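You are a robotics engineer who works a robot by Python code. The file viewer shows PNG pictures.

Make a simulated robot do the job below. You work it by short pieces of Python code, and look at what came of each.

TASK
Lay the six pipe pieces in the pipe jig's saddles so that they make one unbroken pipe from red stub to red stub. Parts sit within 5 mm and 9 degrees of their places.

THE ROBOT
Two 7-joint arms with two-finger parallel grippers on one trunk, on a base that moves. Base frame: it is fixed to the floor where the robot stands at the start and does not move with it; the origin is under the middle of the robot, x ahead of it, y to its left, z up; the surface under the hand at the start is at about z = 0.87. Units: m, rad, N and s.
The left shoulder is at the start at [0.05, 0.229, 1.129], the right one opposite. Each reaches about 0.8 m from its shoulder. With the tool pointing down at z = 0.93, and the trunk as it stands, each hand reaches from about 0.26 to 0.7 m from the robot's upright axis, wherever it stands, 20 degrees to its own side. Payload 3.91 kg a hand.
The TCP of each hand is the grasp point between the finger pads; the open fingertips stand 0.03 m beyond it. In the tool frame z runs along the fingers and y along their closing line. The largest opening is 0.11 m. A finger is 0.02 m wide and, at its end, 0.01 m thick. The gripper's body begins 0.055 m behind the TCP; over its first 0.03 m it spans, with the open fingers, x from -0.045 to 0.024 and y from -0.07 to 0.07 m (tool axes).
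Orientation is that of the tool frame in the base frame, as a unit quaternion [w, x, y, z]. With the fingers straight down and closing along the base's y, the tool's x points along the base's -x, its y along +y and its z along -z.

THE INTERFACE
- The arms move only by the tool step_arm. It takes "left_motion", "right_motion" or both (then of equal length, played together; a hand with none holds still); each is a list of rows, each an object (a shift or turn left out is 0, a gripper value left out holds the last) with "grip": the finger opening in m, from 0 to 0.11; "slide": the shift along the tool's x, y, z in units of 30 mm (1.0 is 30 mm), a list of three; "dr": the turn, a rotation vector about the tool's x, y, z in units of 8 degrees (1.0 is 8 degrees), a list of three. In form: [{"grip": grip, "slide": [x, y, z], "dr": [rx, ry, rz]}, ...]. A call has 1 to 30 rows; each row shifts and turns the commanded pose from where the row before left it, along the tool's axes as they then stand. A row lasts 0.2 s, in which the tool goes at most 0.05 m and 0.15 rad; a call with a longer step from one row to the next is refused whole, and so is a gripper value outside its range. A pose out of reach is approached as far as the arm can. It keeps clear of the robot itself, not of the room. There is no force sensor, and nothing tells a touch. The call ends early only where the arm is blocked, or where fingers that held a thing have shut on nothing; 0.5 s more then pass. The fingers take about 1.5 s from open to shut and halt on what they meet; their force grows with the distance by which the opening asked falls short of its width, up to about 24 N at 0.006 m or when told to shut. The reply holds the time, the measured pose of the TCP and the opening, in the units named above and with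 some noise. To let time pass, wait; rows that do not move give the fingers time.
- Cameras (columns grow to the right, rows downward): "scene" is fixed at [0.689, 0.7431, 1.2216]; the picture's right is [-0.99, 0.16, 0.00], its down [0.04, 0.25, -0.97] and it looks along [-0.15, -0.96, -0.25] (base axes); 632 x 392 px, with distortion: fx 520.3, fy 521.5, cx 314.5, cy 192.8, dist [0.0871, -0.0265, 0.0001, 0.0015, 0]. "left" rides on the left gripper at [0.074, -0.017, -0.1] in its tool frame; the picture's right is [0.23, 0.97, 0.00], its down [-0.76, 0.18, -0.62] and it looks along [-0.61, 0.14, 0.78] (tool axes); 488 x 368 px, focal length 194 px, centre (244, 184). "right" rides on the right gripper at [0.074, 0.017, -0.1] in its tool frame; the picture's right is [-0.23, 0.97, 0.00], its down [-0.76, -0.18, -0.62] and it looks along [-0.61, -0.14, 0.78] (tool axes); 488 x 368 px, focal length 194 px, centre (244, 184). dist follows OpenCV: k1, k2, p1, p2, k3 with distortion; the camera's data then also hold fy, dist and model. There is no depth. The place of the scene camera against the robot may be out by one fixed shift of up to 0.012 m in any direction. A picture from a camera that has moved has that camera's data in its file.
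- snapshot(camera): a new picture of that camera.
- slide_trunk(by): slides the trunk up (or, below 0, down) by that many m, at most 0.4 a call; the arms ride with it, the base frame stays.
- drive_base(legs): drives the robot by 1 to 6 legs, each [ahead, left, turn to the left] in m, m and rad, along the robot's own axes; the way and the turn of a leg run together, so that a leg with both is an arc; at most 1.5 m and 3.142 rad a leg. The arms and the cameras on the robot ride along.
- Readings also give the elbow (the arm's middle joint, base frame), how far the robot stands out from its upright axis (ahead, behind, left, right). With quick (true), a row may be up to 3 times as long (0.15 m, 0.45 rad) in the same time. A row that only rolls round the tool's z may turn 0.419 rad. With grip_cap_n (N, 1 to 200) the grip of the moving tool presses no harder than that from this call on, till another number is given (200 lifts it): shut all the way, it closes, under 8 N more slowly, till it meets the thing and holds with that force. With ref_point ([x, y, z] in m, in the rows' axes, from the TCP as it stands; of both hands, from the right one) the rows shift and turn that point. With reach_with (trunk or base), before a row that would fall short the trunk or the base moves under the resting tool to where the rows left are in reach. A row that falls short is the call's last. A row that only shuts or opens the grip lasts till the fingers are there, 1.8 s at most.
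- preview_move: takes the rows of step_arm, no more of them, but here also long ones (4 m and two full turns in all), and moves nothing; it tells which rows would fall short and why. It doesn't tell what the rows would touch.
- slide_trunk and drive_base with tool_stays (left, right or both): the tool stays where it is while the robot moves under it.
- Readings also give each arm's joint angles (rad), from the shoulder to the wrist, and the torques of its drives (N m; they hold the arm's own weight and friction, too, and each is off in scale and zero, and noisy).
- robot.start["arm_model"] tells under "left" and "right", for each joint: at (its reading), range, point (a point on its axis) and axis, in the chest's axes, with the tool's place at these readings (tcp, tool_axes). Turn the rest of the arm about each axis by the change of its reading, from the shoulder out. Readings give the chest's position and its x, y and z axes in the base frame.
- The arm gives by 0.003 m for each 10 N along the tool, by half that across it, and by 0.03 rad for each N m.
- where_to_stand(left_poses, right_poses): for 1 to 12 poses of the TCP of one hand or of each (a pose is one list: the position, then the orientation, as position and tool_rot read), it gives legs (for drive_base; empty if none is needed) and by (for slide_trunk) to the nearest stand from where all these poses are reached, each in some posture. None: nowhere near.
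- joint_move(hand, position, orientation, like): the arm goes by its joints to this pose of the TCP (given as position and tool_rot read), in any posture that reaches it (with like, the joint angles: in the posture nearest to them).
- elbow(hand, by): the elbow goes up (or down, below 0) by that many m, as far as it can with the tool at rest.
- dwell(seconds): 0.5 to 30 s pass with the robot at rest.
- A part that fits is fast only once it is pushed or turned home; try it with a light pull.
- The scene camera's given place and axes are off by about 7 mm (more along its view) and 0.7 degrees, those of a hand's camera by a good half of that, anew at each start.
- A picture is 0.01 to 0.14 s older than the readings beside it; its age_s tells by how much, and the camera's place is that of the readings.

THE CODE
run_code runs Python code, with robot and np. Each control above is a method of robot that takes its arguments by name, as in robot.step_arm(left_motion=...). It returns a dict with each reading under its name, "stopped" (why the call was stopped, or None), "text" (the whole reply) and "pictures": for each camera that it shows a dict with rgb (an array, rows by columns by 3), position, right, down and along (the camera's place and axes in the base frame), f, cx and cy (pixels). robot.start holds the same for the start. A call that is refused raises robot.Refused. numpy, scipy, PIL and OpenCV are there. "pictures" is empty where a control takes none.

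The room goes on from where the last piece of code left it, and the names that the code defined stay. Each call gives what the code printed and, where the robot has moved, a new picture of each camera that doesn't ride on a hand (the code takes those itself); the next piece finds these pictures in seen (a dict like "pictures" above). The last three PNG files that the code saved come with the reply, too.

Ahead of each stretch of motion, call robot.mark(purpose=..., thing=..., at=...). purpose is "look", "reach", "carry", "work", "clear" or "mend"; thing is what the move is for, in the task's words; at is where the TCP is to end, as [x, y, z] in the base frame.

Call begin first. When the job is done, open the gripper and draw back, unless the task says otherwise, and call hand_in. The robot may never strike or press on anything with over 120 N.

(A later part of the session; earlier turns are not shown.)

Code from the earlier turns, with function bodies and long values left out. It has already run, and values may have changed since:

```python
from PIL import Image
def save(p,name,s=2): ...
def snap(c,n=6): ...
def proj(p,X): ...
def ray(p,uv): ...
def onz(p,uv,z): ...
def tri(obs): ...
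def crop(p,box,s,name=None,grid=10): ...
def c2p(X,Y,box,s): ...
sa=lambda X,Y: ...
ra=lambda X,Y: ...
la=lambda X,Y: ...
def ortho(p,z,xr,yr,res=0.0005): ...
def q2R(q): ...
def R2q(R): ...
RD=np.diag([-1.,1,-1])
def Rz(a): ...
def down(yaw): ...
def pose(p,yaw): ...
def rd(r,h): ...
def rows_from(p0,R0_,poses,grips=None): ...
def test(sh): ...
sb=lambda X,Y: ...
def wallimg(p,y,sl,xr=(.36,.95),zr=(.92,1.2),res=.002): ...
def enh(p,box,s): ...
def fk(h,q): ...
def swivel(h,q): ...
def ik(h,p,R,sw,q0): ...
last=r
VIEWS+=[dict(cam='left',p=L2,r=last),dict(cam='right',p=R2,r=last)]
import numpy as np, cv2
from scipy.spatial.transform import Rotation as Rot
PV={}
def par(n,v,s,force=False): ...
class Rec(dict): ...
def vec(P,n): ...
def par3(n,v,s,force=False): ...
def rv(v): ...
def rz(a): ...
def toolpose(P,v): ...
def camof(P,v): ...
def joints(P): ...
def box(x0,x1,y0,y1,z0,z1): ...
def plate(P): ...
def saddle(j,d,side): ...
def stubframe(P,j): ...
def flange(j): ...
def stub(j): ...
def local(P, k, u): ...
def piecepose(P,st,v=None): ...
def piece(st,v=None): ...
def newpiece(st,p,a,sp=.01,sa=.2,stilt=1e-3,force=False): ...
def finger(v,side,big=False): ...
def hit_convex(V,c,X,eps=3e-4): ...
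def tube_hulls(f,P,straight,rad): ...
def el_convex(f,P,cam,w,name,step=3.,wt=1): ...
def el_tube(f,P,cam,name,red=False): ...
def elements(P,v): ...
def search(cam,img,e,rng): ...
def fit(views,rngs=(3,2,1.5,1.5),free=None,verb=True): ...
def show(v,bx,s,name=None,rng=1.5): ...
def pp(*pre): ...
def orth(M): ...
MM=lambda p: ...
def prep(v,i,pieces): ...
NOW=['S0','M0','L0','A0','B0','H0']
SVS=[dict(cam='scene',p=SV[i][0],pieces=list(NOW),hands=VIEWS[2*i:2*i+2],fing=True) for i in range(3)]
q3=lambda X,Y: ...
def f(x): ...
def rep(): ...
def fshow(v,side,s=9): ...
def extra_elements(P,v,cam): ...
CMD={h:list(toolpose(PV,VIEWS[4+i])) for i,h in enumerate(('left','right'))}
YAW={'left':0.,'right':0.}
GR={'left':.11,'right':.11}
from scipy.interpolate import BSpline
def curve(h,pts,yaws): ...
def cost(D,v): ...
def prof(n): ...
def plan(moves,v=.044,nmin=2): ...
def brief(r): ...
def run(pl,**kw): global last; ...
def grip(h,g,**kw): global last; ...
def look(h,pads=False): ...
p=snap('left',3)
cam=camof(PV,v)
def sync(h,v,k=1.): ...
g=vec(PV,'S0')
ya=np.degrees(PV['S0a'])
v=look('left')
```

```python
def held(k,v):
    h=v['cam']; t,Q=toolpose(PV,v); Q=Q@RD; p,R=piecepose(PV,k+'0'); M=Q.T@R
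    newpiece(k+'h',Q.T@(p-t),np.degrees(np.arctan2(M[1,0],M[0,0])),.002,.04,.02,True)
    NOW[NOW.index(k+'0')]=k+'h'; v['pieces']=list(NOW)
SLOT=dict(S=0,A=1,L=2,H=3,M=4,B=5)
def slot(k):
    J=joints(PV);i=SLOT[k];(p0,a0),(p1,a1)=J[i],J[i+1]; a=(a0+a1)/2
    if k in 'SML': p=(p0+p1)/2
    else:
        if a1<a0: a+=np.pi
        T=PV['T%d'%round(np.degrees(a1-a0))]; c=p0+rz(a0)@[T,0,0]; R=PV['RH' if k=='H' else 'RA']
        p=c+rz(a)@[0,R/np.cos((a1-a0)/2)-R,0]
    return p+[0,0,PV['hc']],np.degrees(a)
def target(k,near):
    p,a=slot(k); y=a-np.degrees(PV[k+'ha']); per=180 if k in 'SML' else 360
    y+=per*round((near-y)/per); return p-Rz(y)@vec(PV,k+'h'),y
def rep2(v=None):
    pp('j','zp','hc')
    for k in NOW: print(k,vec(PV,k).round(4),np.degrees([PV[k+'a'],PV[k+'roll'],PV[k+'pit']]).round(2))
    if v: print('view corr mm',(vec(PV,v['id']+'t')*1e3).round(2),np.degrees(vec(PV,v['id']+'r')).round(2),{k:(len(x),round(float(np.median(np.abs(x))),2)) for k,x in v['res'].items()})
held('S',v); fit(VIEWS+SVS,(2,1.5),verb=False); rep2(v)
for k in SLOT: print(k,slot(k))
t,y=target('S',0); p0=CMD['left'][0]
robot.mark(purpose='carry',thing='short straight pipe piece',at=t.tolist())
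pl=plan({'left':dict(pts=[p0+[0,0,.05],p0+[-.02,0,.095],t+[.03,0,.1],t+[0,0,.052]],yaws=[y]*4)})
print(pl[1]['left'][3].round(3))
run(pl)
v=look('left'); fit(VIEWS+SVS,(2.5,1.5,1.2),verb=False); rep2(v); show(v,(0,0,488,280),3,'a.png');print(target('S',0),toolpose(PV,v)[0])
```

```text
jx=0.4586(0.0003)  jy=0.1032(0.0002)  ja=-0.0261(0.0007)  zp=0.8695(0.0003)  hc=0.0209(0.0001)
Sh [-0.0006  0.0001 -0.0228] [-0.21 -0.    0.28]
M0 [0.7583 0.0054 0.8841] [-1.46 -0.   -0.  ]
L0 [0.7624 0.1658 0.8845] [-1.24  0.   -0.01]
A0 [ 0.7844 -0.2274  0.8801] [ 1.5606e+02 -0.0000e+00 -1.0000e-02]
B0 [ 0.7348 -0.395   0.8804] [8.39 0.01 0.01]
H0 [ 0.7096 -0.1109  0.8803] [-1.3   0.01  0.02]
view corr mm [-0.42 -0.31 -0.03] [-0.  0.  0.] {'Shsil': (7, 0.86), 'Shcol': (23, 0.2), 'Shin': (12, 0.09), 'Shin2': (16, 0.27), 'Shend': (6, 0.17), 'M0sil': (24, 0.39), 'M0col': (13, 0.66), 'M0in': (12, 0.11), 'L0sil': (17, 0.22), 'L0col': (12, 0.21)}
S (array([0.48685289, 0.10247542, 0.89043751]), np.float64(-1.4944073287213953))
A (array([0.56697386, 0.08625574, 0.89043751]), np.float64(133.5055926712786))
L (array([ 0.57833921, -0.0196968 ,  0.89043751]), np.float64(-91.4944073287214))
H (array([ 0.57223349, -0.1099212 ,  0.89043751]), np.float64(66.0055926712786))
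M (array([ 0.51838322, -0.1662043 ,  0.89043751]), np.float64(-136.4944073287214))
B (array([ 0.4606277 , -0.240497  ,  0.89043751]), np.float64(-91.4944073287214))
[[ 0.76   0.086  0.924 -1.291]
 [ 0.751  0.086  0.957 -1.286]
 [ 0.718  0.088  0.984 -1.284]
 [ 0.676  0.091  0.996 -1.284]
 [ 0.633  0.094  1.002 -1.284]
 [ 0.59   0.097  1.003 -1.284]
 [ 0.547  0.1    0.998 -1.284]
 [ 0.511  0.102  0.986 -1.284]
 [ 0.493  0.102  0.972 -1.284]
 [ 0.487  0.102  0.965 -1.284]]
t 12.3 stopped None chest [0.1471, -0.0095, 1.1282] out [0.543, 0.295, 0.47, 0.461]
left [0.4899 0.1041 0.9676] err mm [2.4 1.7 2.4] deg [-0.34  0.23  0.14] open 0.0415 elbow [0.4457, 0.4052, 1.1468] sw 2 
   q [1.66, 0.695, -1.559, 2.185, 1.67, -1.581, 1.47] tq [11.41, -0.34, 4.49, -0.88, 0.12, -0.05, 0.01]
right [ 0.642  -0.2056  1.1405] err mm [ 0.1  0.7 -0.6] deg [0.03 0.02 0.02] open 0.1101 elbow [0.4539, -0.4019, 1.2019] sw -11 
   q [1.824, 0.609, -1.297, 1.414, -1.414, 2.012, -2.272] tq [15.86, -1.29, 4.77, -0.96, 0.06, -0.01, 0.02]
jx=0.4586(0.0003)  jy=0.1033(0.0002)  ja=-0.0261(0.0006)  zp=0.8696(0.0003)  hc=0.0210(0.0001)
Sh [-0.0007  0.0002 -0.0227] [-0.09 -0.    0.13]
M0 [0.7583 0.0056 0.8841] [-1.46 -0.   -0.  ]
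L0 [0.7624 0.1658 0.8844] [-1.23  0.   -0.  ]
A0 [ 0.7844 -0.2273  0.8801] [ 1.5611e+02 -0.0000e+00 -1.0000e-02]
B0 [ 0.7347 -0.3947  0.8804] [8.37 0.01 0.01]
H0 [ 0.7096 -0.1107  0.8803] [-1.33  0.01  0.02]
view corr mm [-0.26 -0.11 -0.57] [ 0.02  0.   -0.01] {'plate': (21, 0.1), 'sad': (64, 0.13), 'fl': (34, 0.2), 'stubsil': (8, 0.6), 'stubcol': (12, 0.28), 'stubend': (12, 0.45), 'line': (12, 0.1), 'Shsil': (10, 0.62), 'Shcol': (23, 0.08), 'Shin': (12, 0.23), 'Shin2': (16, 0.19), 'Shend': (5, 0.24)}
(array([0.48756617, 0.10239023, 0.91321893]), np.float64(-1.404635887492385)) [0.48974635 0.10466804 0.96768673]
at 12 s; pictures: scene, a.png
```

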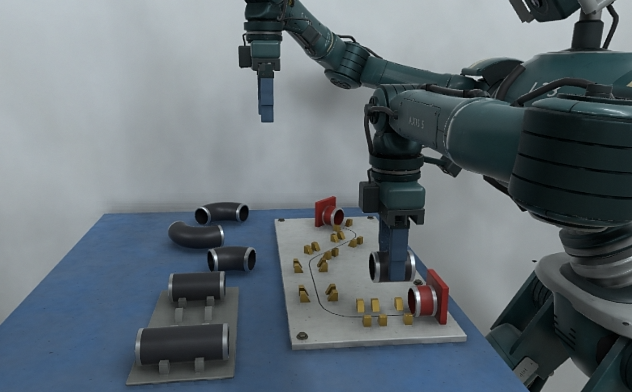

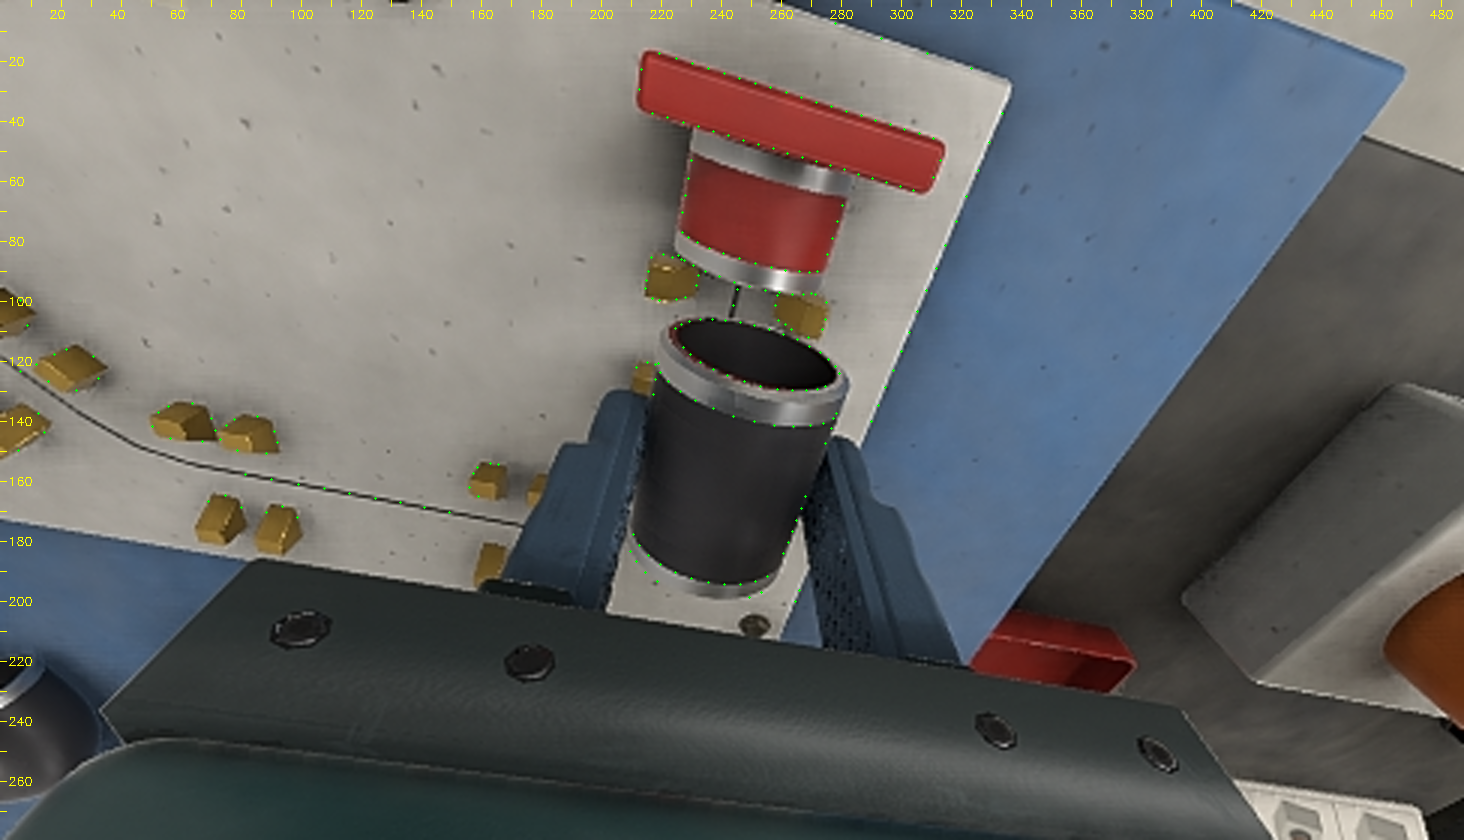

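```python
sync('left',v,.9)
t,y=target('S',0)
run(plan({'left':dict(pts=[t+[0,0,.045],t+[0,0,.02],t],yaws=[y]*3)},v=.018))
def check(k,v):
    p,R=piecepose(PV,k+'h',v); s,a=slot(k); d=Rz(-a)@(p-s); da=(np.degrees(np.arctan2(R[1,0],R[0,0]))-a+90)%180-90
    print(k,'off slot (along, across, up) mm',(d*1e3).round(1),'yaw %.2f'%da,'z axis',R[:,2].round(3))
v=look('left'); fit(VIEWS+SVS,(2,1.5,1.2),verb=False); rep2(v); check('S',v); show(v,(100,20,400,240),4,'a.png');
```

```text
t 13.5 stopped None chest [0.1472, -0.0094, 1.1282] out [0.543, 0.295, 0.468, 0.461]
left [0.487  0.1016 0.9129] err mm [-0.6 -0.8 -0.3] deg [ 0.    0.   -0.31] open 0.0415 elbow [0.4504, 0.4013, 1.1245] sw 2 
   q [1.553, 0.681, -1.641, 2.192, 1.511, -1.513, 1.484] tq [11.2, 0.46, 4.67, -0.03, -0.04, 0.08, -0.08]
right [ 0.6421 -0.2053  1.1404] err mm [ 0.2  1.  -0.7] deg [0.03 0.02 0.02] open 0.1101 elbow [0.4539, -0.4019, 1.2019] sw -11 
   q [1.824, 0.609, -1.297, 1.414, -1.414, 2.012, -2.272] tq [15.48, -0.45, 5.05, -1.01, 0.06, 0.08, 0.02]
jx=0.4586(0.0002)  jy=0.1032(0.0002)  ja=-0.0259(0.0006)  zp=0.8695(0.0003)  hc=0.0210(0.0001)
Sh [-0.0007  0.0002 -0.0227] [-0.1 -0.   0.2]
M0 [0.7583 0.0055 0.884 ] [-1.45 -0.    0.  ]
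L0 [0.7624 0.1657 0.8843] [-1.24  0.   -0.  ]
A0 [ 0.7844 -0.2274  0.88  ] [ 1.5611e+02 -0.0000e+00 -1.0000e-02]
B0 [ 0.7348 -0.3949  0.8803] [8.39 0.01 0.01]
H0 [ 0.7096 -0.1108  0.8802] [-1.33  0.01  0.02]
view corr mm [-0.4   0.38  0.42] [0.01 0.02 0.  ] {'plate': (17, 0.42), 'sad': (25, 0.24), 'fl': (64, 0.29), 'stubsil': (8, 0.63), 'stubcol': (12, 0.27), 'stubend': (12, 0.57), 'Shsil': (7, 0.42), 'Shcol': (23, 0.06), 'Shin': (10, 0.41), 'Shend': (6, 0.45)}
S off slot (along, across, up) mm [-0.1 -0.6  0.7] yaw -0.33 z axis [ 0.004 -0.001  1.   ]
at 14 s; pictures: scene, a.png
```

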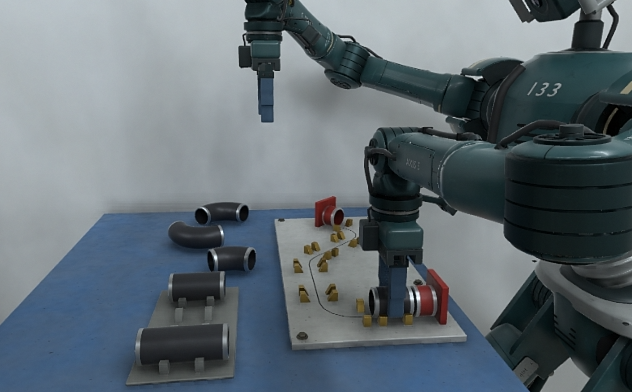

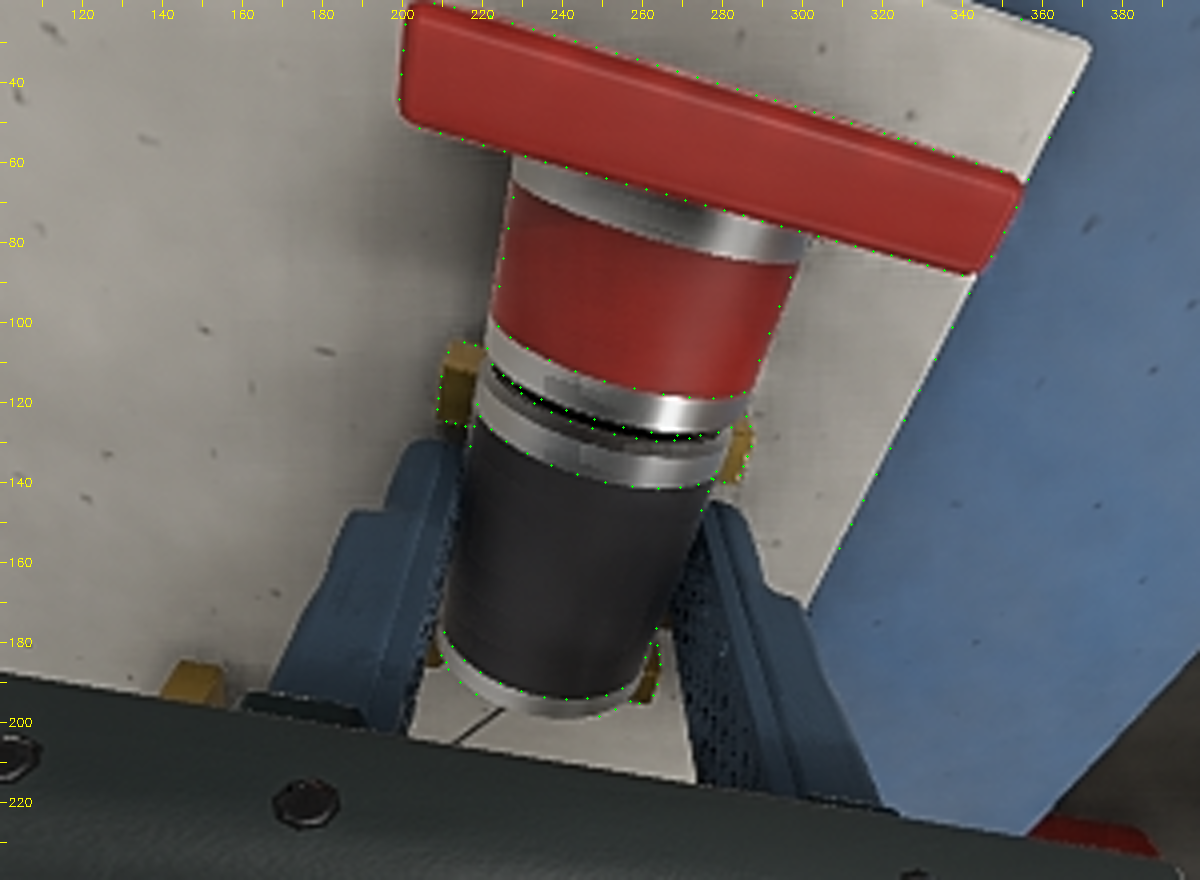

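```python
def grasp(k,near,dz=.022):
    p,R=piecepose(PV,k+'0'); y=np.degrees(PV[k+'0a']); y+=180*round((near-y)/180)
    return p+R@[0,0 if k in 'SML' else .0009,0]+[0,0,dz],y
def placed(k,v):
    p,R=piecepose(PV,k+'h',v); newpiece(k+'1',p,np.degrees(np.arctan2(R[1,0],R[0,0])),.002,.03,.02,True); NOW[NOW.index(k+'h')]=k+'1'
gL,yL=grasp('L',0); gA,yA=grasp('A',0); sA,aA=slot('A'); U=lambda z:np.array([0,0,z])
print(gL,yL,gA,yA)
rp=[(gA+U(.048),down(yA)),(gA,down(yA)),(gA+U(.08),down(yA)),(sA+U(.12),down(aA-180)),(sA+U(.022),down(aA-180))]
pv=robot.preview_move(left_motion=rows_from(*CMD['left'],[(gL+U(.046),down(yL))]*5),right_motion=rows_from(*CMD['right'],rp))['text'];print(pv)
assert 'every row' in pv
p0=CMD['left'][0]
robot.mark(purpose='clear',thing='short straight pipe piece',at=(p0+U(.06)).tolist())
grip('left',.062); placed('S',v)
v=look('left')
robot.mark(purpose='reach',thing='90 degree bend pipe piece',at=gA.tolist())
pl=plan({'left':dict(pts=[p0+U(.05),p0+[.01,0,.1],gL+[-.03,0,.1],gL+U(.046)],yaws=[yL]*4),
 'right':dict(pts=[gA+[-.03,0,.16],gA+U(.046)],yaws=[yA*.8,yA],grip=.066)})
run(pl)
vl=look('left');vr=look('right',True); fit(VIEWS+SVS,(2.5,1.5,1.2),verb=False); rep2(vr); show(vr,(0,0,488,280),3,'a.png');show(vl,(0,0,488,280),3,'b.png');
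```

```text
[0.76243142 0.16573096 0.90629346] -1.2399890268202225 [ 0.78405913 -0.22817469  0.90200283] -23.889786999365953
every row is in reach
t 14.3 stopped None chest [0.1471, -0.0095, 1.1282] out [0.543, 0.295, 0.468, 0.461]
left [0.4871 0.1016 0.9129] err mm [-0.5 -0.8 -0.3] deg [ 0.    0.   -0.31] open 0.0617 elbow [0.4504, 0.4013, 1.1245] sw 2 
   q [1.553, 0.681, -1.641, 2.192, 1.511, -1.513, 1.484] tq [11.02, -0.33, 4.5, 0.61, 0.06, 0.01, 0.03]
right [ 0.6419 -0.2055  1.1404] err mm [-0.   0.8 -0.7] deg [0.03 0.02 0.02] open 0.1101 elbow [0.4539, -0.4019, 1.2019] sw -11 
   q [1.824, 0.609, -1.297, 1.414, -1.414, 2.011, -2.272] tq [15.74, -0.87, 5.02, -1.0, 0.06, 0.06, 0.03]
t 16.9 stopped None chest [0.1477, -0.0102, 1.1269] out [0.684, 0.295, 0.372, 0.369]
left [0.7629 0.1642 0.9518] err mm [ 0.5 -1.5 -0.5] deg [ 0.    0.11 -0.48] open 0.0617 elbow [0.4967, 0.3019, 1.1336] sw -0 
   q [1.593, 0.332, -1.562, 0.874, 1.578, -1.599, 0.513] tq [16.65, 0.39, 3.31, -0.17, -0.12, 0.04, 0.03]
right [ 0.7834 -0.2274  0.9458] err mm [-0.7  0.8 -2.2] deg [-0.05 -0.22  0.1 ] open 0.0653 elbow [0.4963, -0.32, 1.1326] sw 2 
   q [1.6, 0.33, -1.609, 0.709, -1.532, 1.571, -2.346] tq [19.27, 0.17, 2.85, -0.65, 0.09, -0.11, 0.1]
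jx=0.4586(0.0002)  jy=0.1031(0.0002)  ja=-0.0257(0.0005)  zp=0.8695(0.0002)  hc=0.0210(0.0001)
S1 [0.4862 0.102  0.8916] [-1.78  0.    1.02]
M0 [0.7583 0.0055 0.8841] [-1.49 -0.    0.01]
L0 [0.7623 0.1657 0.8843] [-1.26  0.    0.01]
A0 [ 0.7845 -0.2271  0.8801] [ 1.5599e+02 -0.0000e+00 -1.0000e-02]
B0 [ 0.7348 -0.395   0.8803] [8.44 0.01 0.02]
H0 [ 0.7096 -0.1107  0.8802] [-1.32  0.01  0.02]
view corr mm [ 0.28 -0.17  0.3 ] [-0.02 -0.    0.03] {'A0sil': (22, 0.1), 'A0col': (24, 0.27), 'A0end': (22, 0.18), 'B0sil': (23, 0.22), 'B0col': (23, 0.1), 'B0in': (23, 0.25), 'B0in2': (18, 0.42), 'pad': (28, 0.22)}
at 17 s; pictures: scene, a.png, b.png
```

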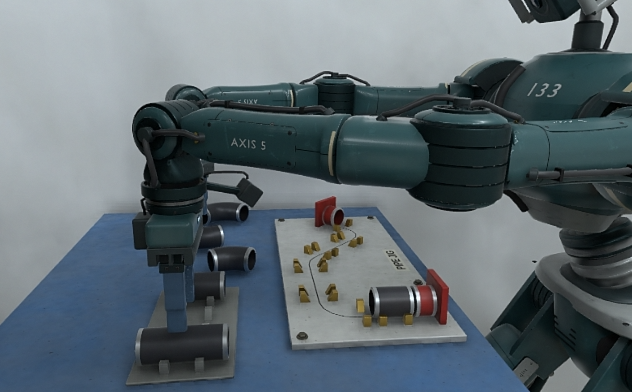

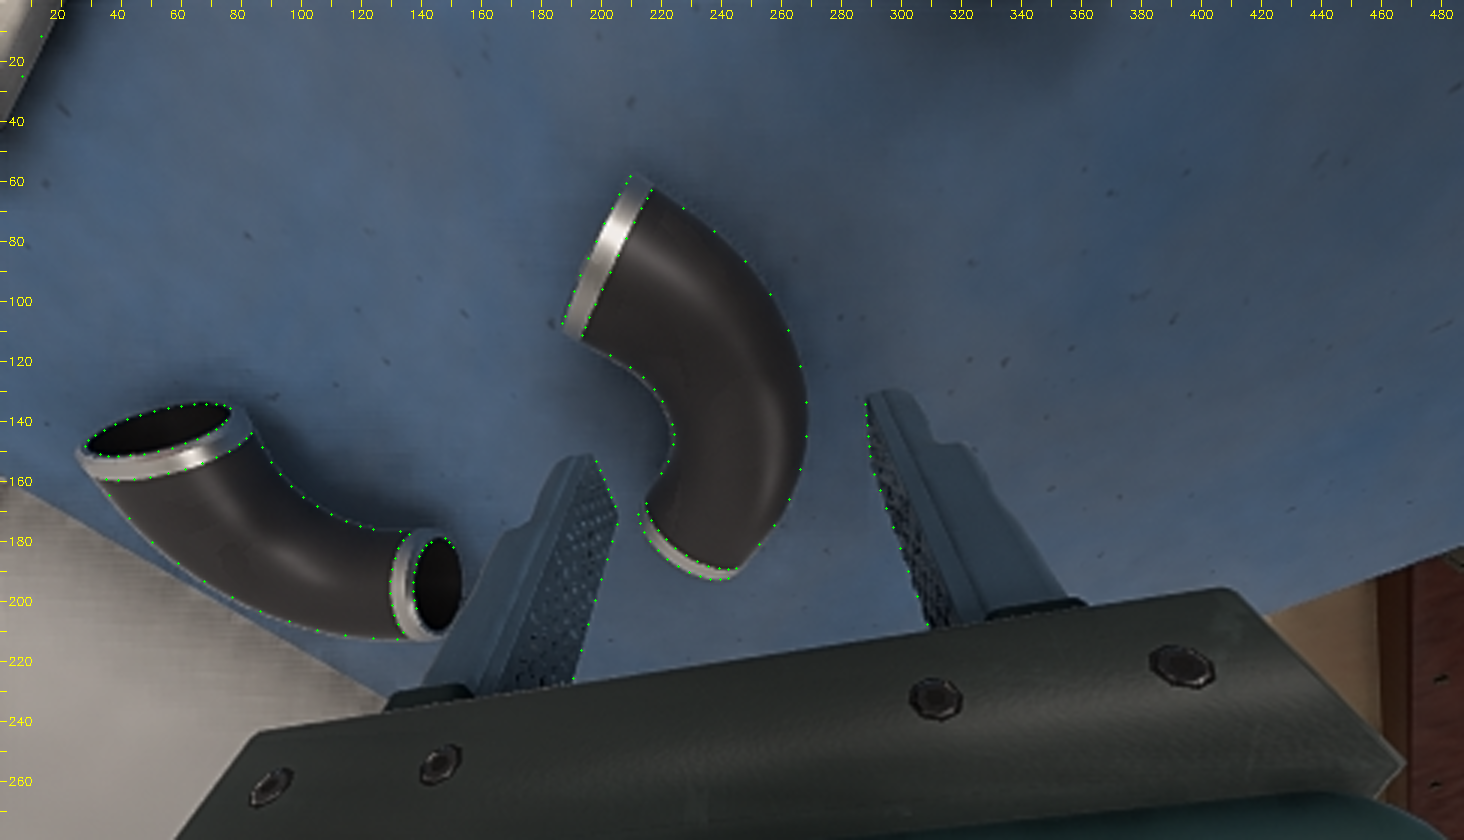

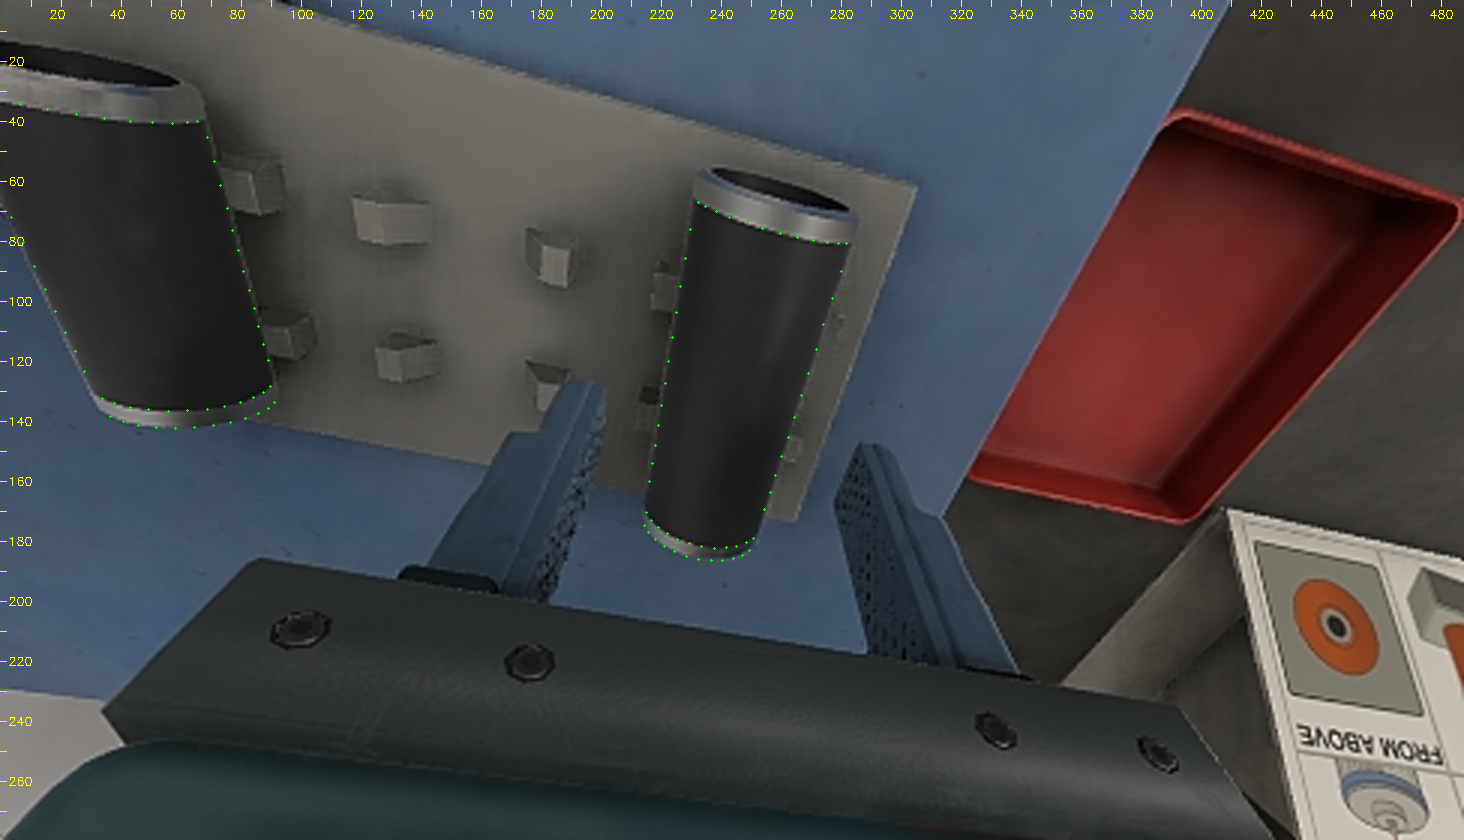

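```python
def sview():
    hs=[]
    for h in('left','right'):
        t,R=rd(last,h); i='s%d%s_'%(len(SVS),h); hs.append(dict(cam=h,id=i,tp=t,tR=R,open=last[h+'_opening'])); par3(i+'t',[0,0,0],.0005);par3(i+'r',[0,0,0],.001)
    s=dict(cam='scene',p=snap('scene',8),pieces=list(NOW),hands=hs); SVS.append(s); return s
sv=sview()
sync('right',vr,.8)
g,y=grasp('A',0)
run(plan({'right':dict(pts=[g+U(.025),g],yaws=[y,y])},v=.025))
grip('right',.03)
v=look('right'); held('A',v); fit(VIEWS+SVS,(3,2,1.5),verb=False); rep2(v); show(v,(100,20,400,240),4,'a.png');show(sv,(340,260,470,350),8,'b.png');
```

```text
t 18.0 stopped None chest [0.1477, -0.0103, 1.1269] out [0.686, 0.295, 0.372, 0.363]
left [0.7629 0.1643 0.9519] err mm [ 0.5 -1.4 -0.4] deg [ 0.    0.   -0.48] open 0.0617 elbow [0.4967, 0.3019, 1.1336] sw -0 
   q [1.593, 0.333, -1.562, 0.878, 1.578, -1.597, 0.515] tq [17.17, -0.18, 3.81, -0.4, -0.01, -0.03, -0.01]
right [ 0.7848 -0.2279  0.9009] err mm [ 0.7  0.1 -1.2] deg [-0.04  0.36  0.1 ] open 0.0653 elbow [0.5016, -0.313, 1.1128] sw 3 
   q [1.527, 0.311, -1.62, 0.663, -1.545, 1.504, -2.37] tq [20.54, 0.47, 3.1, -0.42, 0.13, 0.03, 0.11]
t 18.7 stopped None chest [0.1477, -0.0102, 1.1269] out [0.686, 0.295, 0.372, 0.364]
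left [0.7629 0.1644 0.9518] err mm [ 0.5 -1.3 -0.5] deg [ 0.    0.   -0.48] open 0.0617 elbow [0.4967, 0.3019, 1.1336] sw -0 
   q [1.593, 0.333, -1.562, 0.878, 1.578, -1.597, 0.515] tq [17.17, -0.31, 3.49, -0.18, -0.09, -0.05, 0.04]
right [ 0.7848 -0.2278  0.901 ] err mm [ 0.7  0.2 -1.1] deg [-0.04  0.36  0.1 ] open 0.0435 elbow [0.5016, -0.313, 1.1128] sw 3 
   q [1.527, 0.311, -1.62, 0.665, -1.545, 1.504, -2.37] tq [19.85, -0.09, 3.18, -0.99, -0.01, 0.21, 0.1]
jx=0.4586(0.0002)  jy=0.1031(0.0002)  ja=-0.0254(0.0005)  zp=0.8696(0.0002)  hc=0.0210(0.0001)
S1 [0.487  0.1019 0.8908] [-1.94 -0.    0.24]
M0 [0.7583 0.0055 0.8841] [-1.49 -0.    0.01]
L0 [0.7623 0.1657 0.8844] [-1.24  0.    0.01]
Ah [-0.0003  0.0012 -0.022 ] [ 1.8101e+02 -1.4000e-01  5.5000e-01]
B0 [ 0.735  -0.3949  0.8804] [8.39 0.01 0.03]
H0 [ 0.7097 -0.1107  0.8803] [-1.3   0.01  0.02]
view corr mm [-0.49 -0.26 -0.18] [ 0.01 -0.   -0.01] {'Ahsil': (13, 0.2), 'Ahcol': (12, 0.29), 'Ahend': (12, 0.46), 'B0sil': (16, 0.14), 'B0col': (16, 0.18), 'B0in': (15, 0.17), 'B0in2': (14, 0.34)}
at 19 s; pictures: scene, a.png, b.png
```

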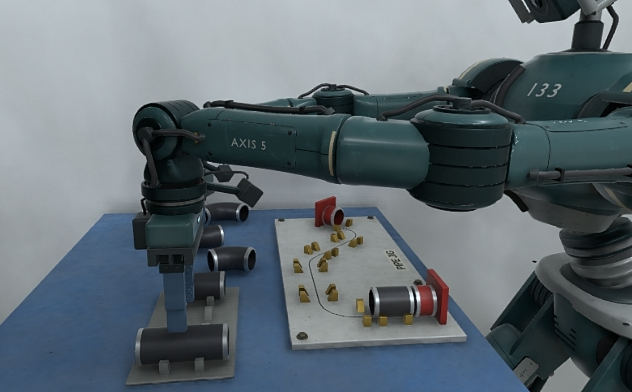

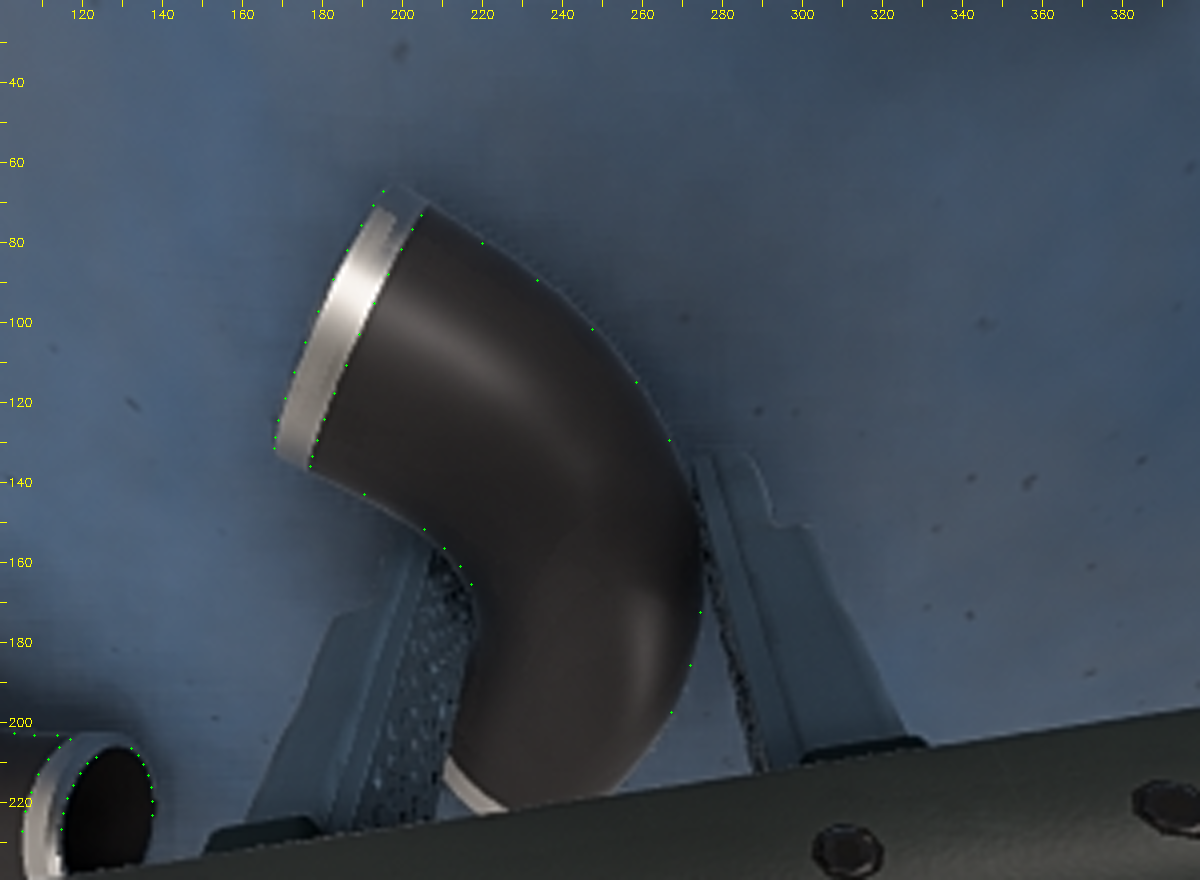

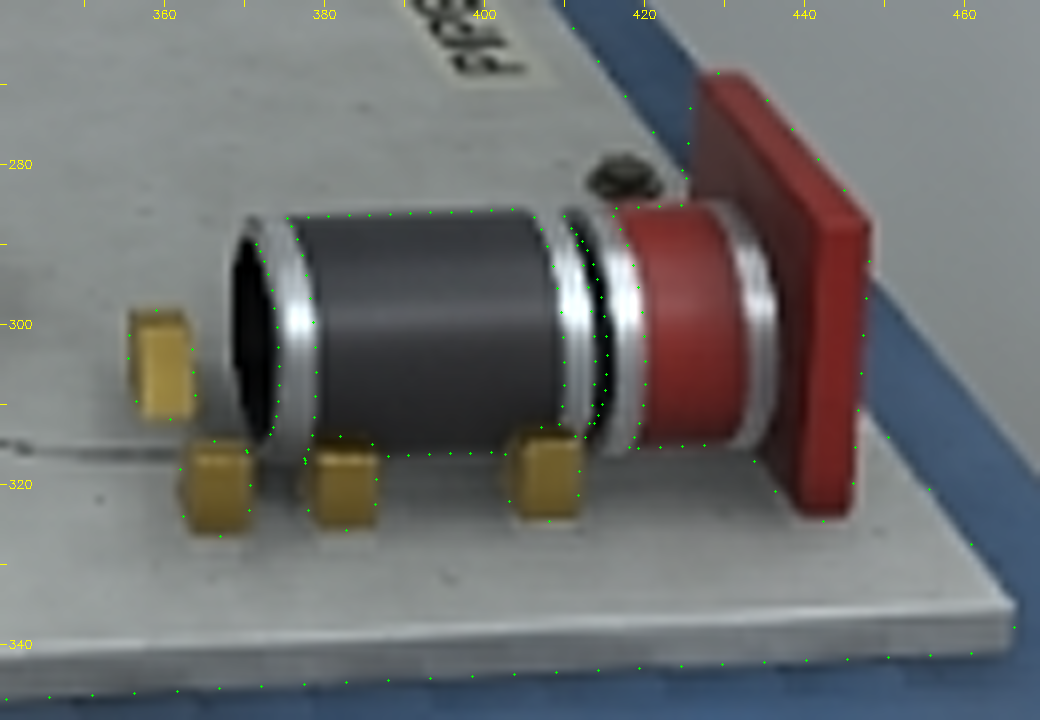

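```python
t,y=target('A',-45); p0=CMD['right'][0]; y0=YAW['right']
robot.mark(purpose='carry',thing='90 degree bend pipe piece',at=t.tolist())
pl=plan({'right':dict(pts=[p0+U(.05),p0+[-.012,.015,.1],t+[.018,-.025,.1],t+U(.052)],yaws=[y0,y0,y,y])})
run(pl)
v=look('right'); sv=sview(); fit(VIEWS+SVS,(2.5,1.5,1.2),verb=False); rep2(v); check('A',v); show(v,(0,0,488,280),3,'a.png');show(sv,(270,200,470,350),6,'b.png');print(target('A',-45))
```

```text
t 21.8 stopped None chest [0.1473, -0.0097, 1.1283] out [0.663, 0.295, 0.372, 0.295]
left [0.7631 0.1643 0.9517] err mm [ 0.7 -1.4 -0.6] deg [ 0.    0.   -0.48] open 0.0617 elbow [0.4963, 0.3041, 1.1351] sw -0 
   q [1.592, 0.333, -1.564, 0.878, 1.576, -1.593, 0.515] tq [16.6, 0.41, 3.89, 0.07, 0.02, -0.01, -0.06]
right [0.5678 0.0861 0.967 ] err mm [1.3 0.7 2.4] deg [ 0.26  0.01 -0.18] open 0.0436 elbow [0.5066, -0.2086, 1.1573] sw 5 
   q [1.669, -0.028, -1.6, 1.4, -1.468, 1.552, -0.881] tq [16.16, 0.2, 6.28, -0.76, 0.06, -0.04, 0.09]
jx=0.4585(0.0002)  jy=0.1031(0.0002)  ja=-0.0254(0.0005)  zp=0.8697(0.0002)  hc=0.0211(0.0001)
S1 [0.4871 0.1018 0.8908] [-1.85 -0.   -0.03]
M0 [0.7583 0.0056 0.8842] [-1.5  -0.    0.01]
L0 [0.7623 0.1657 0.8846] [-1.22  0.    0.02]
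Ah [-0.0005  0.0013 -0.0223] [1.8097e+02 1.2000e-01 4.2000e-01]
B0 [ 0.735  -0.3949  0.8805] [8.37 0.01 0.03]
H0 [ 0.7097 -0.1106  0.8804] [-1.37  0.01  0.02]
view corr mm [-0.06 -0.2  -0.67] [-0.04  0.04 -0.03] {'plate': (46, 0.27), 'sad': (28, 0.58), 'fl': (13, 0.55), 'stubsil': (4, 0.21), 'stubcol': (8, 0.24), 'stubin': (7, 0.44), 'S1sil': (24, 0.24), 'S1col': (23, 0.05), 'S1end': (12, 0.26), 'L0sil': (16, 0.14), 'L0col': (11, 0.14), 'L0in': (11, 0.25), 'L0in2': (14, 0.21), 'Ahsil': (11, 0.35), 'Ahcol': (12, 0.22), 'Ahend': (12, 0.57)}
A off slot (along, across, up) mm [-0.4 -1.2 52.9] yaw -0.24 z axis [-0.001  0.004  1.   ]
(array([0.56658637, 0.08520425, 0.91297744]), np.float64(-47.42053616632455))
at 22 s; pictures: scene, a.png, b.png
```

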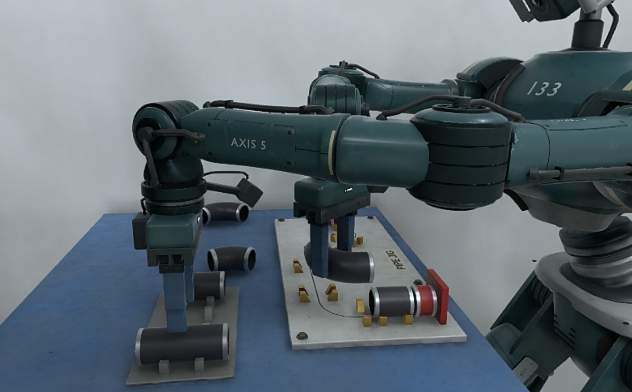

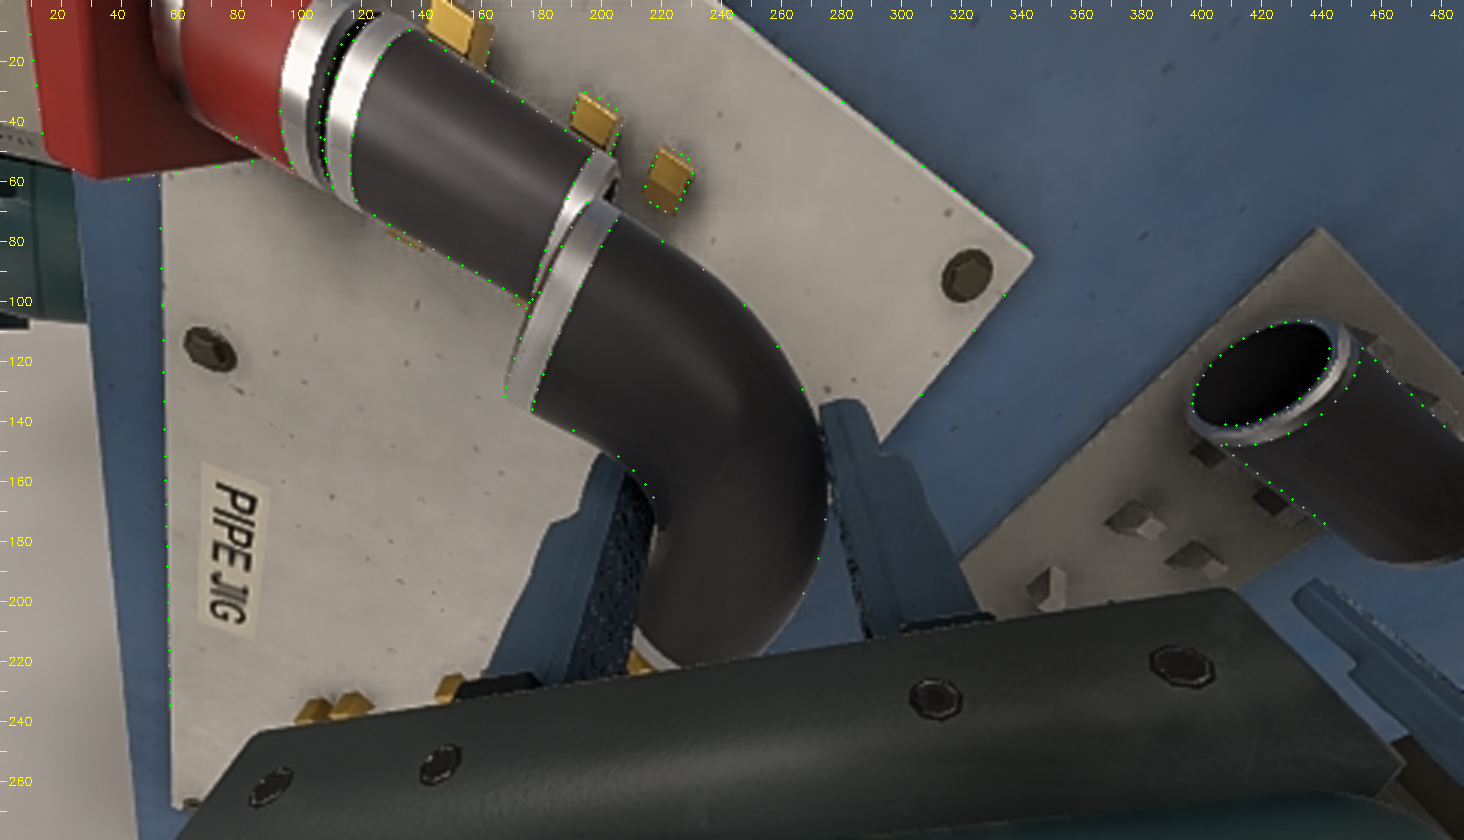

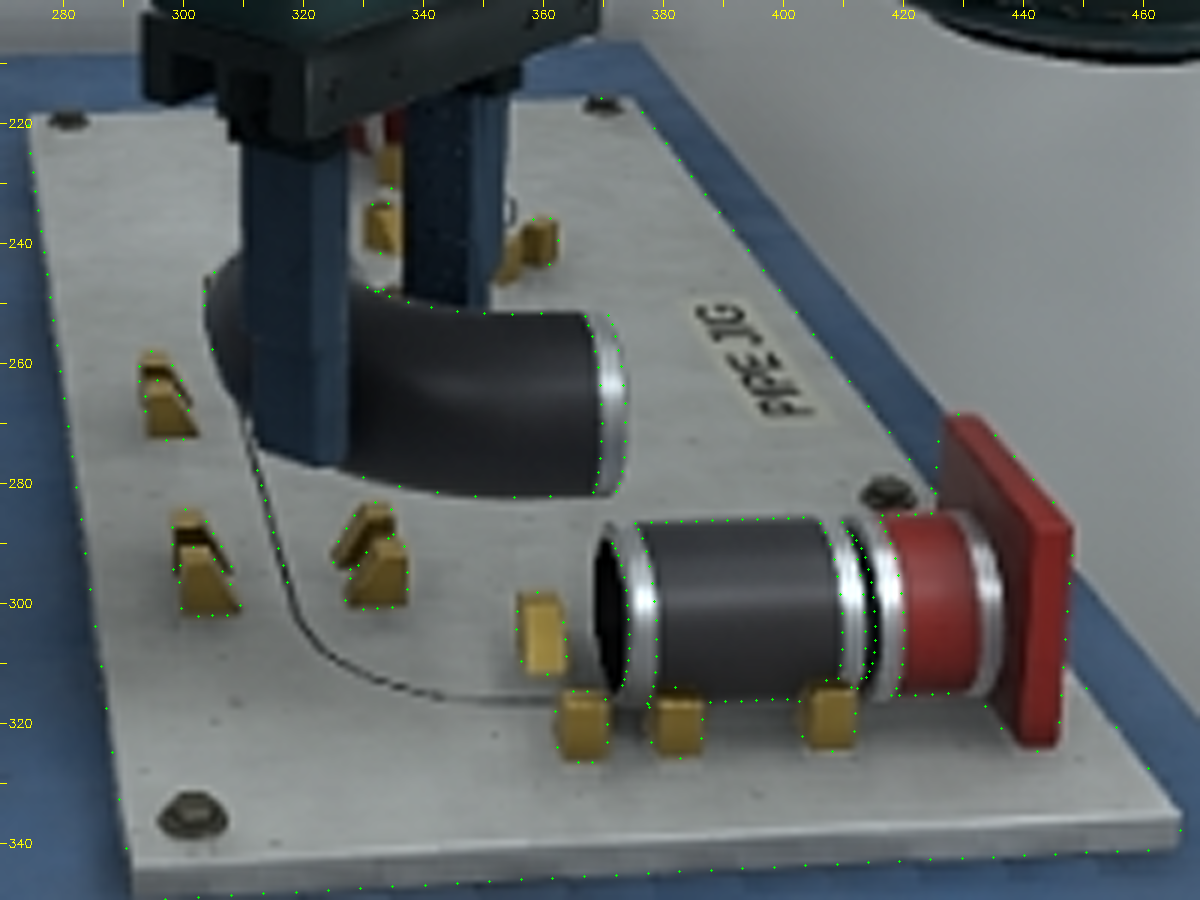

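```python
sync('right',v,.75)
t,y=target('A',-45)
run(plan({'right':dict(pts=[t+U(.045),t+U(.02),t],yaws=[y]*3)},v=.018))
v=look('right'); sv=sview(); fit(VIEWS+SVS,(2,1.2),verb=False); rep2(v); check('A',v); show(v,(60,0,360,240),4,'a.png');show(sv,(270,230,470,350),6,'b.png');
```

```text
t 23.2 stopped None chest [0.1474, -0.0097, 1.1283] out [0.663, 0.295, 0.372, 0.295]
left [0.7631 0.1644 0.9517] err mm [ 0.7 -1.3 -0.6] deg [ 0.    0.   -0.48] open 0.0617 elbow [0.4963, 0.3041, 1.1351] sw -0 
   q [1.592, 0.333, -1.564, 0.878, 1.576, -1.593, 0.515] tq [17.3, -0.83, 3.98, -0.4, 0.05, -0.06, 0.02]
right [0.5671 0.0846 0.9139] err mm [ 0.5 -0.6  0.9] deg [ 0.26  0.01 -0.23] open 0.0437 elbow [0.5066, -0.2111, 1.1291] sw 5 
   q [1.585, -0.03, -1.67, 1.401, -1.538, 1.471, -0.878] tq [16.45, -0.17, 6.31, -0.69, 0.02, -0.02, 0.07]
jx=0.4585(0.0002)  jy=0.1031(0.0002)  ja=-0.0253(0.0005)  zp=0.8697(0.0002)  hc=0.0211(0.0001)
S1 [0.4871 0.1018 0.8908] [-1.74 -0.   -0.1 ]
M0 [0.7582 0.0056 0.8843] [-1.5  -0.    0.01]
L0 [0.7622 0.1657 0.8847] [-1.22  0.    0.03]
Ah [-0.0005  0.0013 -0.0223] [1.8107e+02 8.0000e-02 5.2000e-01]
B0 [ 0.735  -0.3948  0.8806] [8.37 0.01 0.03]
H0 [ 0.7096 -0.1106  0.8805] [-1.38  0.02  0.01]
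view corr mm [ 0.02  0.23 -0.21] [-0.01  0.02  0.01] {'plate': (36, 0.1), 'sad': (23, 0.44), 'fl': (3, 0.59), 'stubsil': (2, 0.8), 'stubcol': (6, 0.3), 'S1sil': (23, 0.42), 'S1col': (20, 0.29), 'S1end': (7, 0.5), 'S1in': (12, 0.64), 'L0in2': (12, 0.19), 'Ahsil': (12, 0.23), 'Ahcol': (12, 0.2), 'Ahend': (12, 0.37)}
A off slot (along, across, up) mm [-0.9 -0.8  0.4] yaw -0.13 z axis [-0.004  0.003  1.   ]
at 23 s; pictures: scene, a.png, b.png
```

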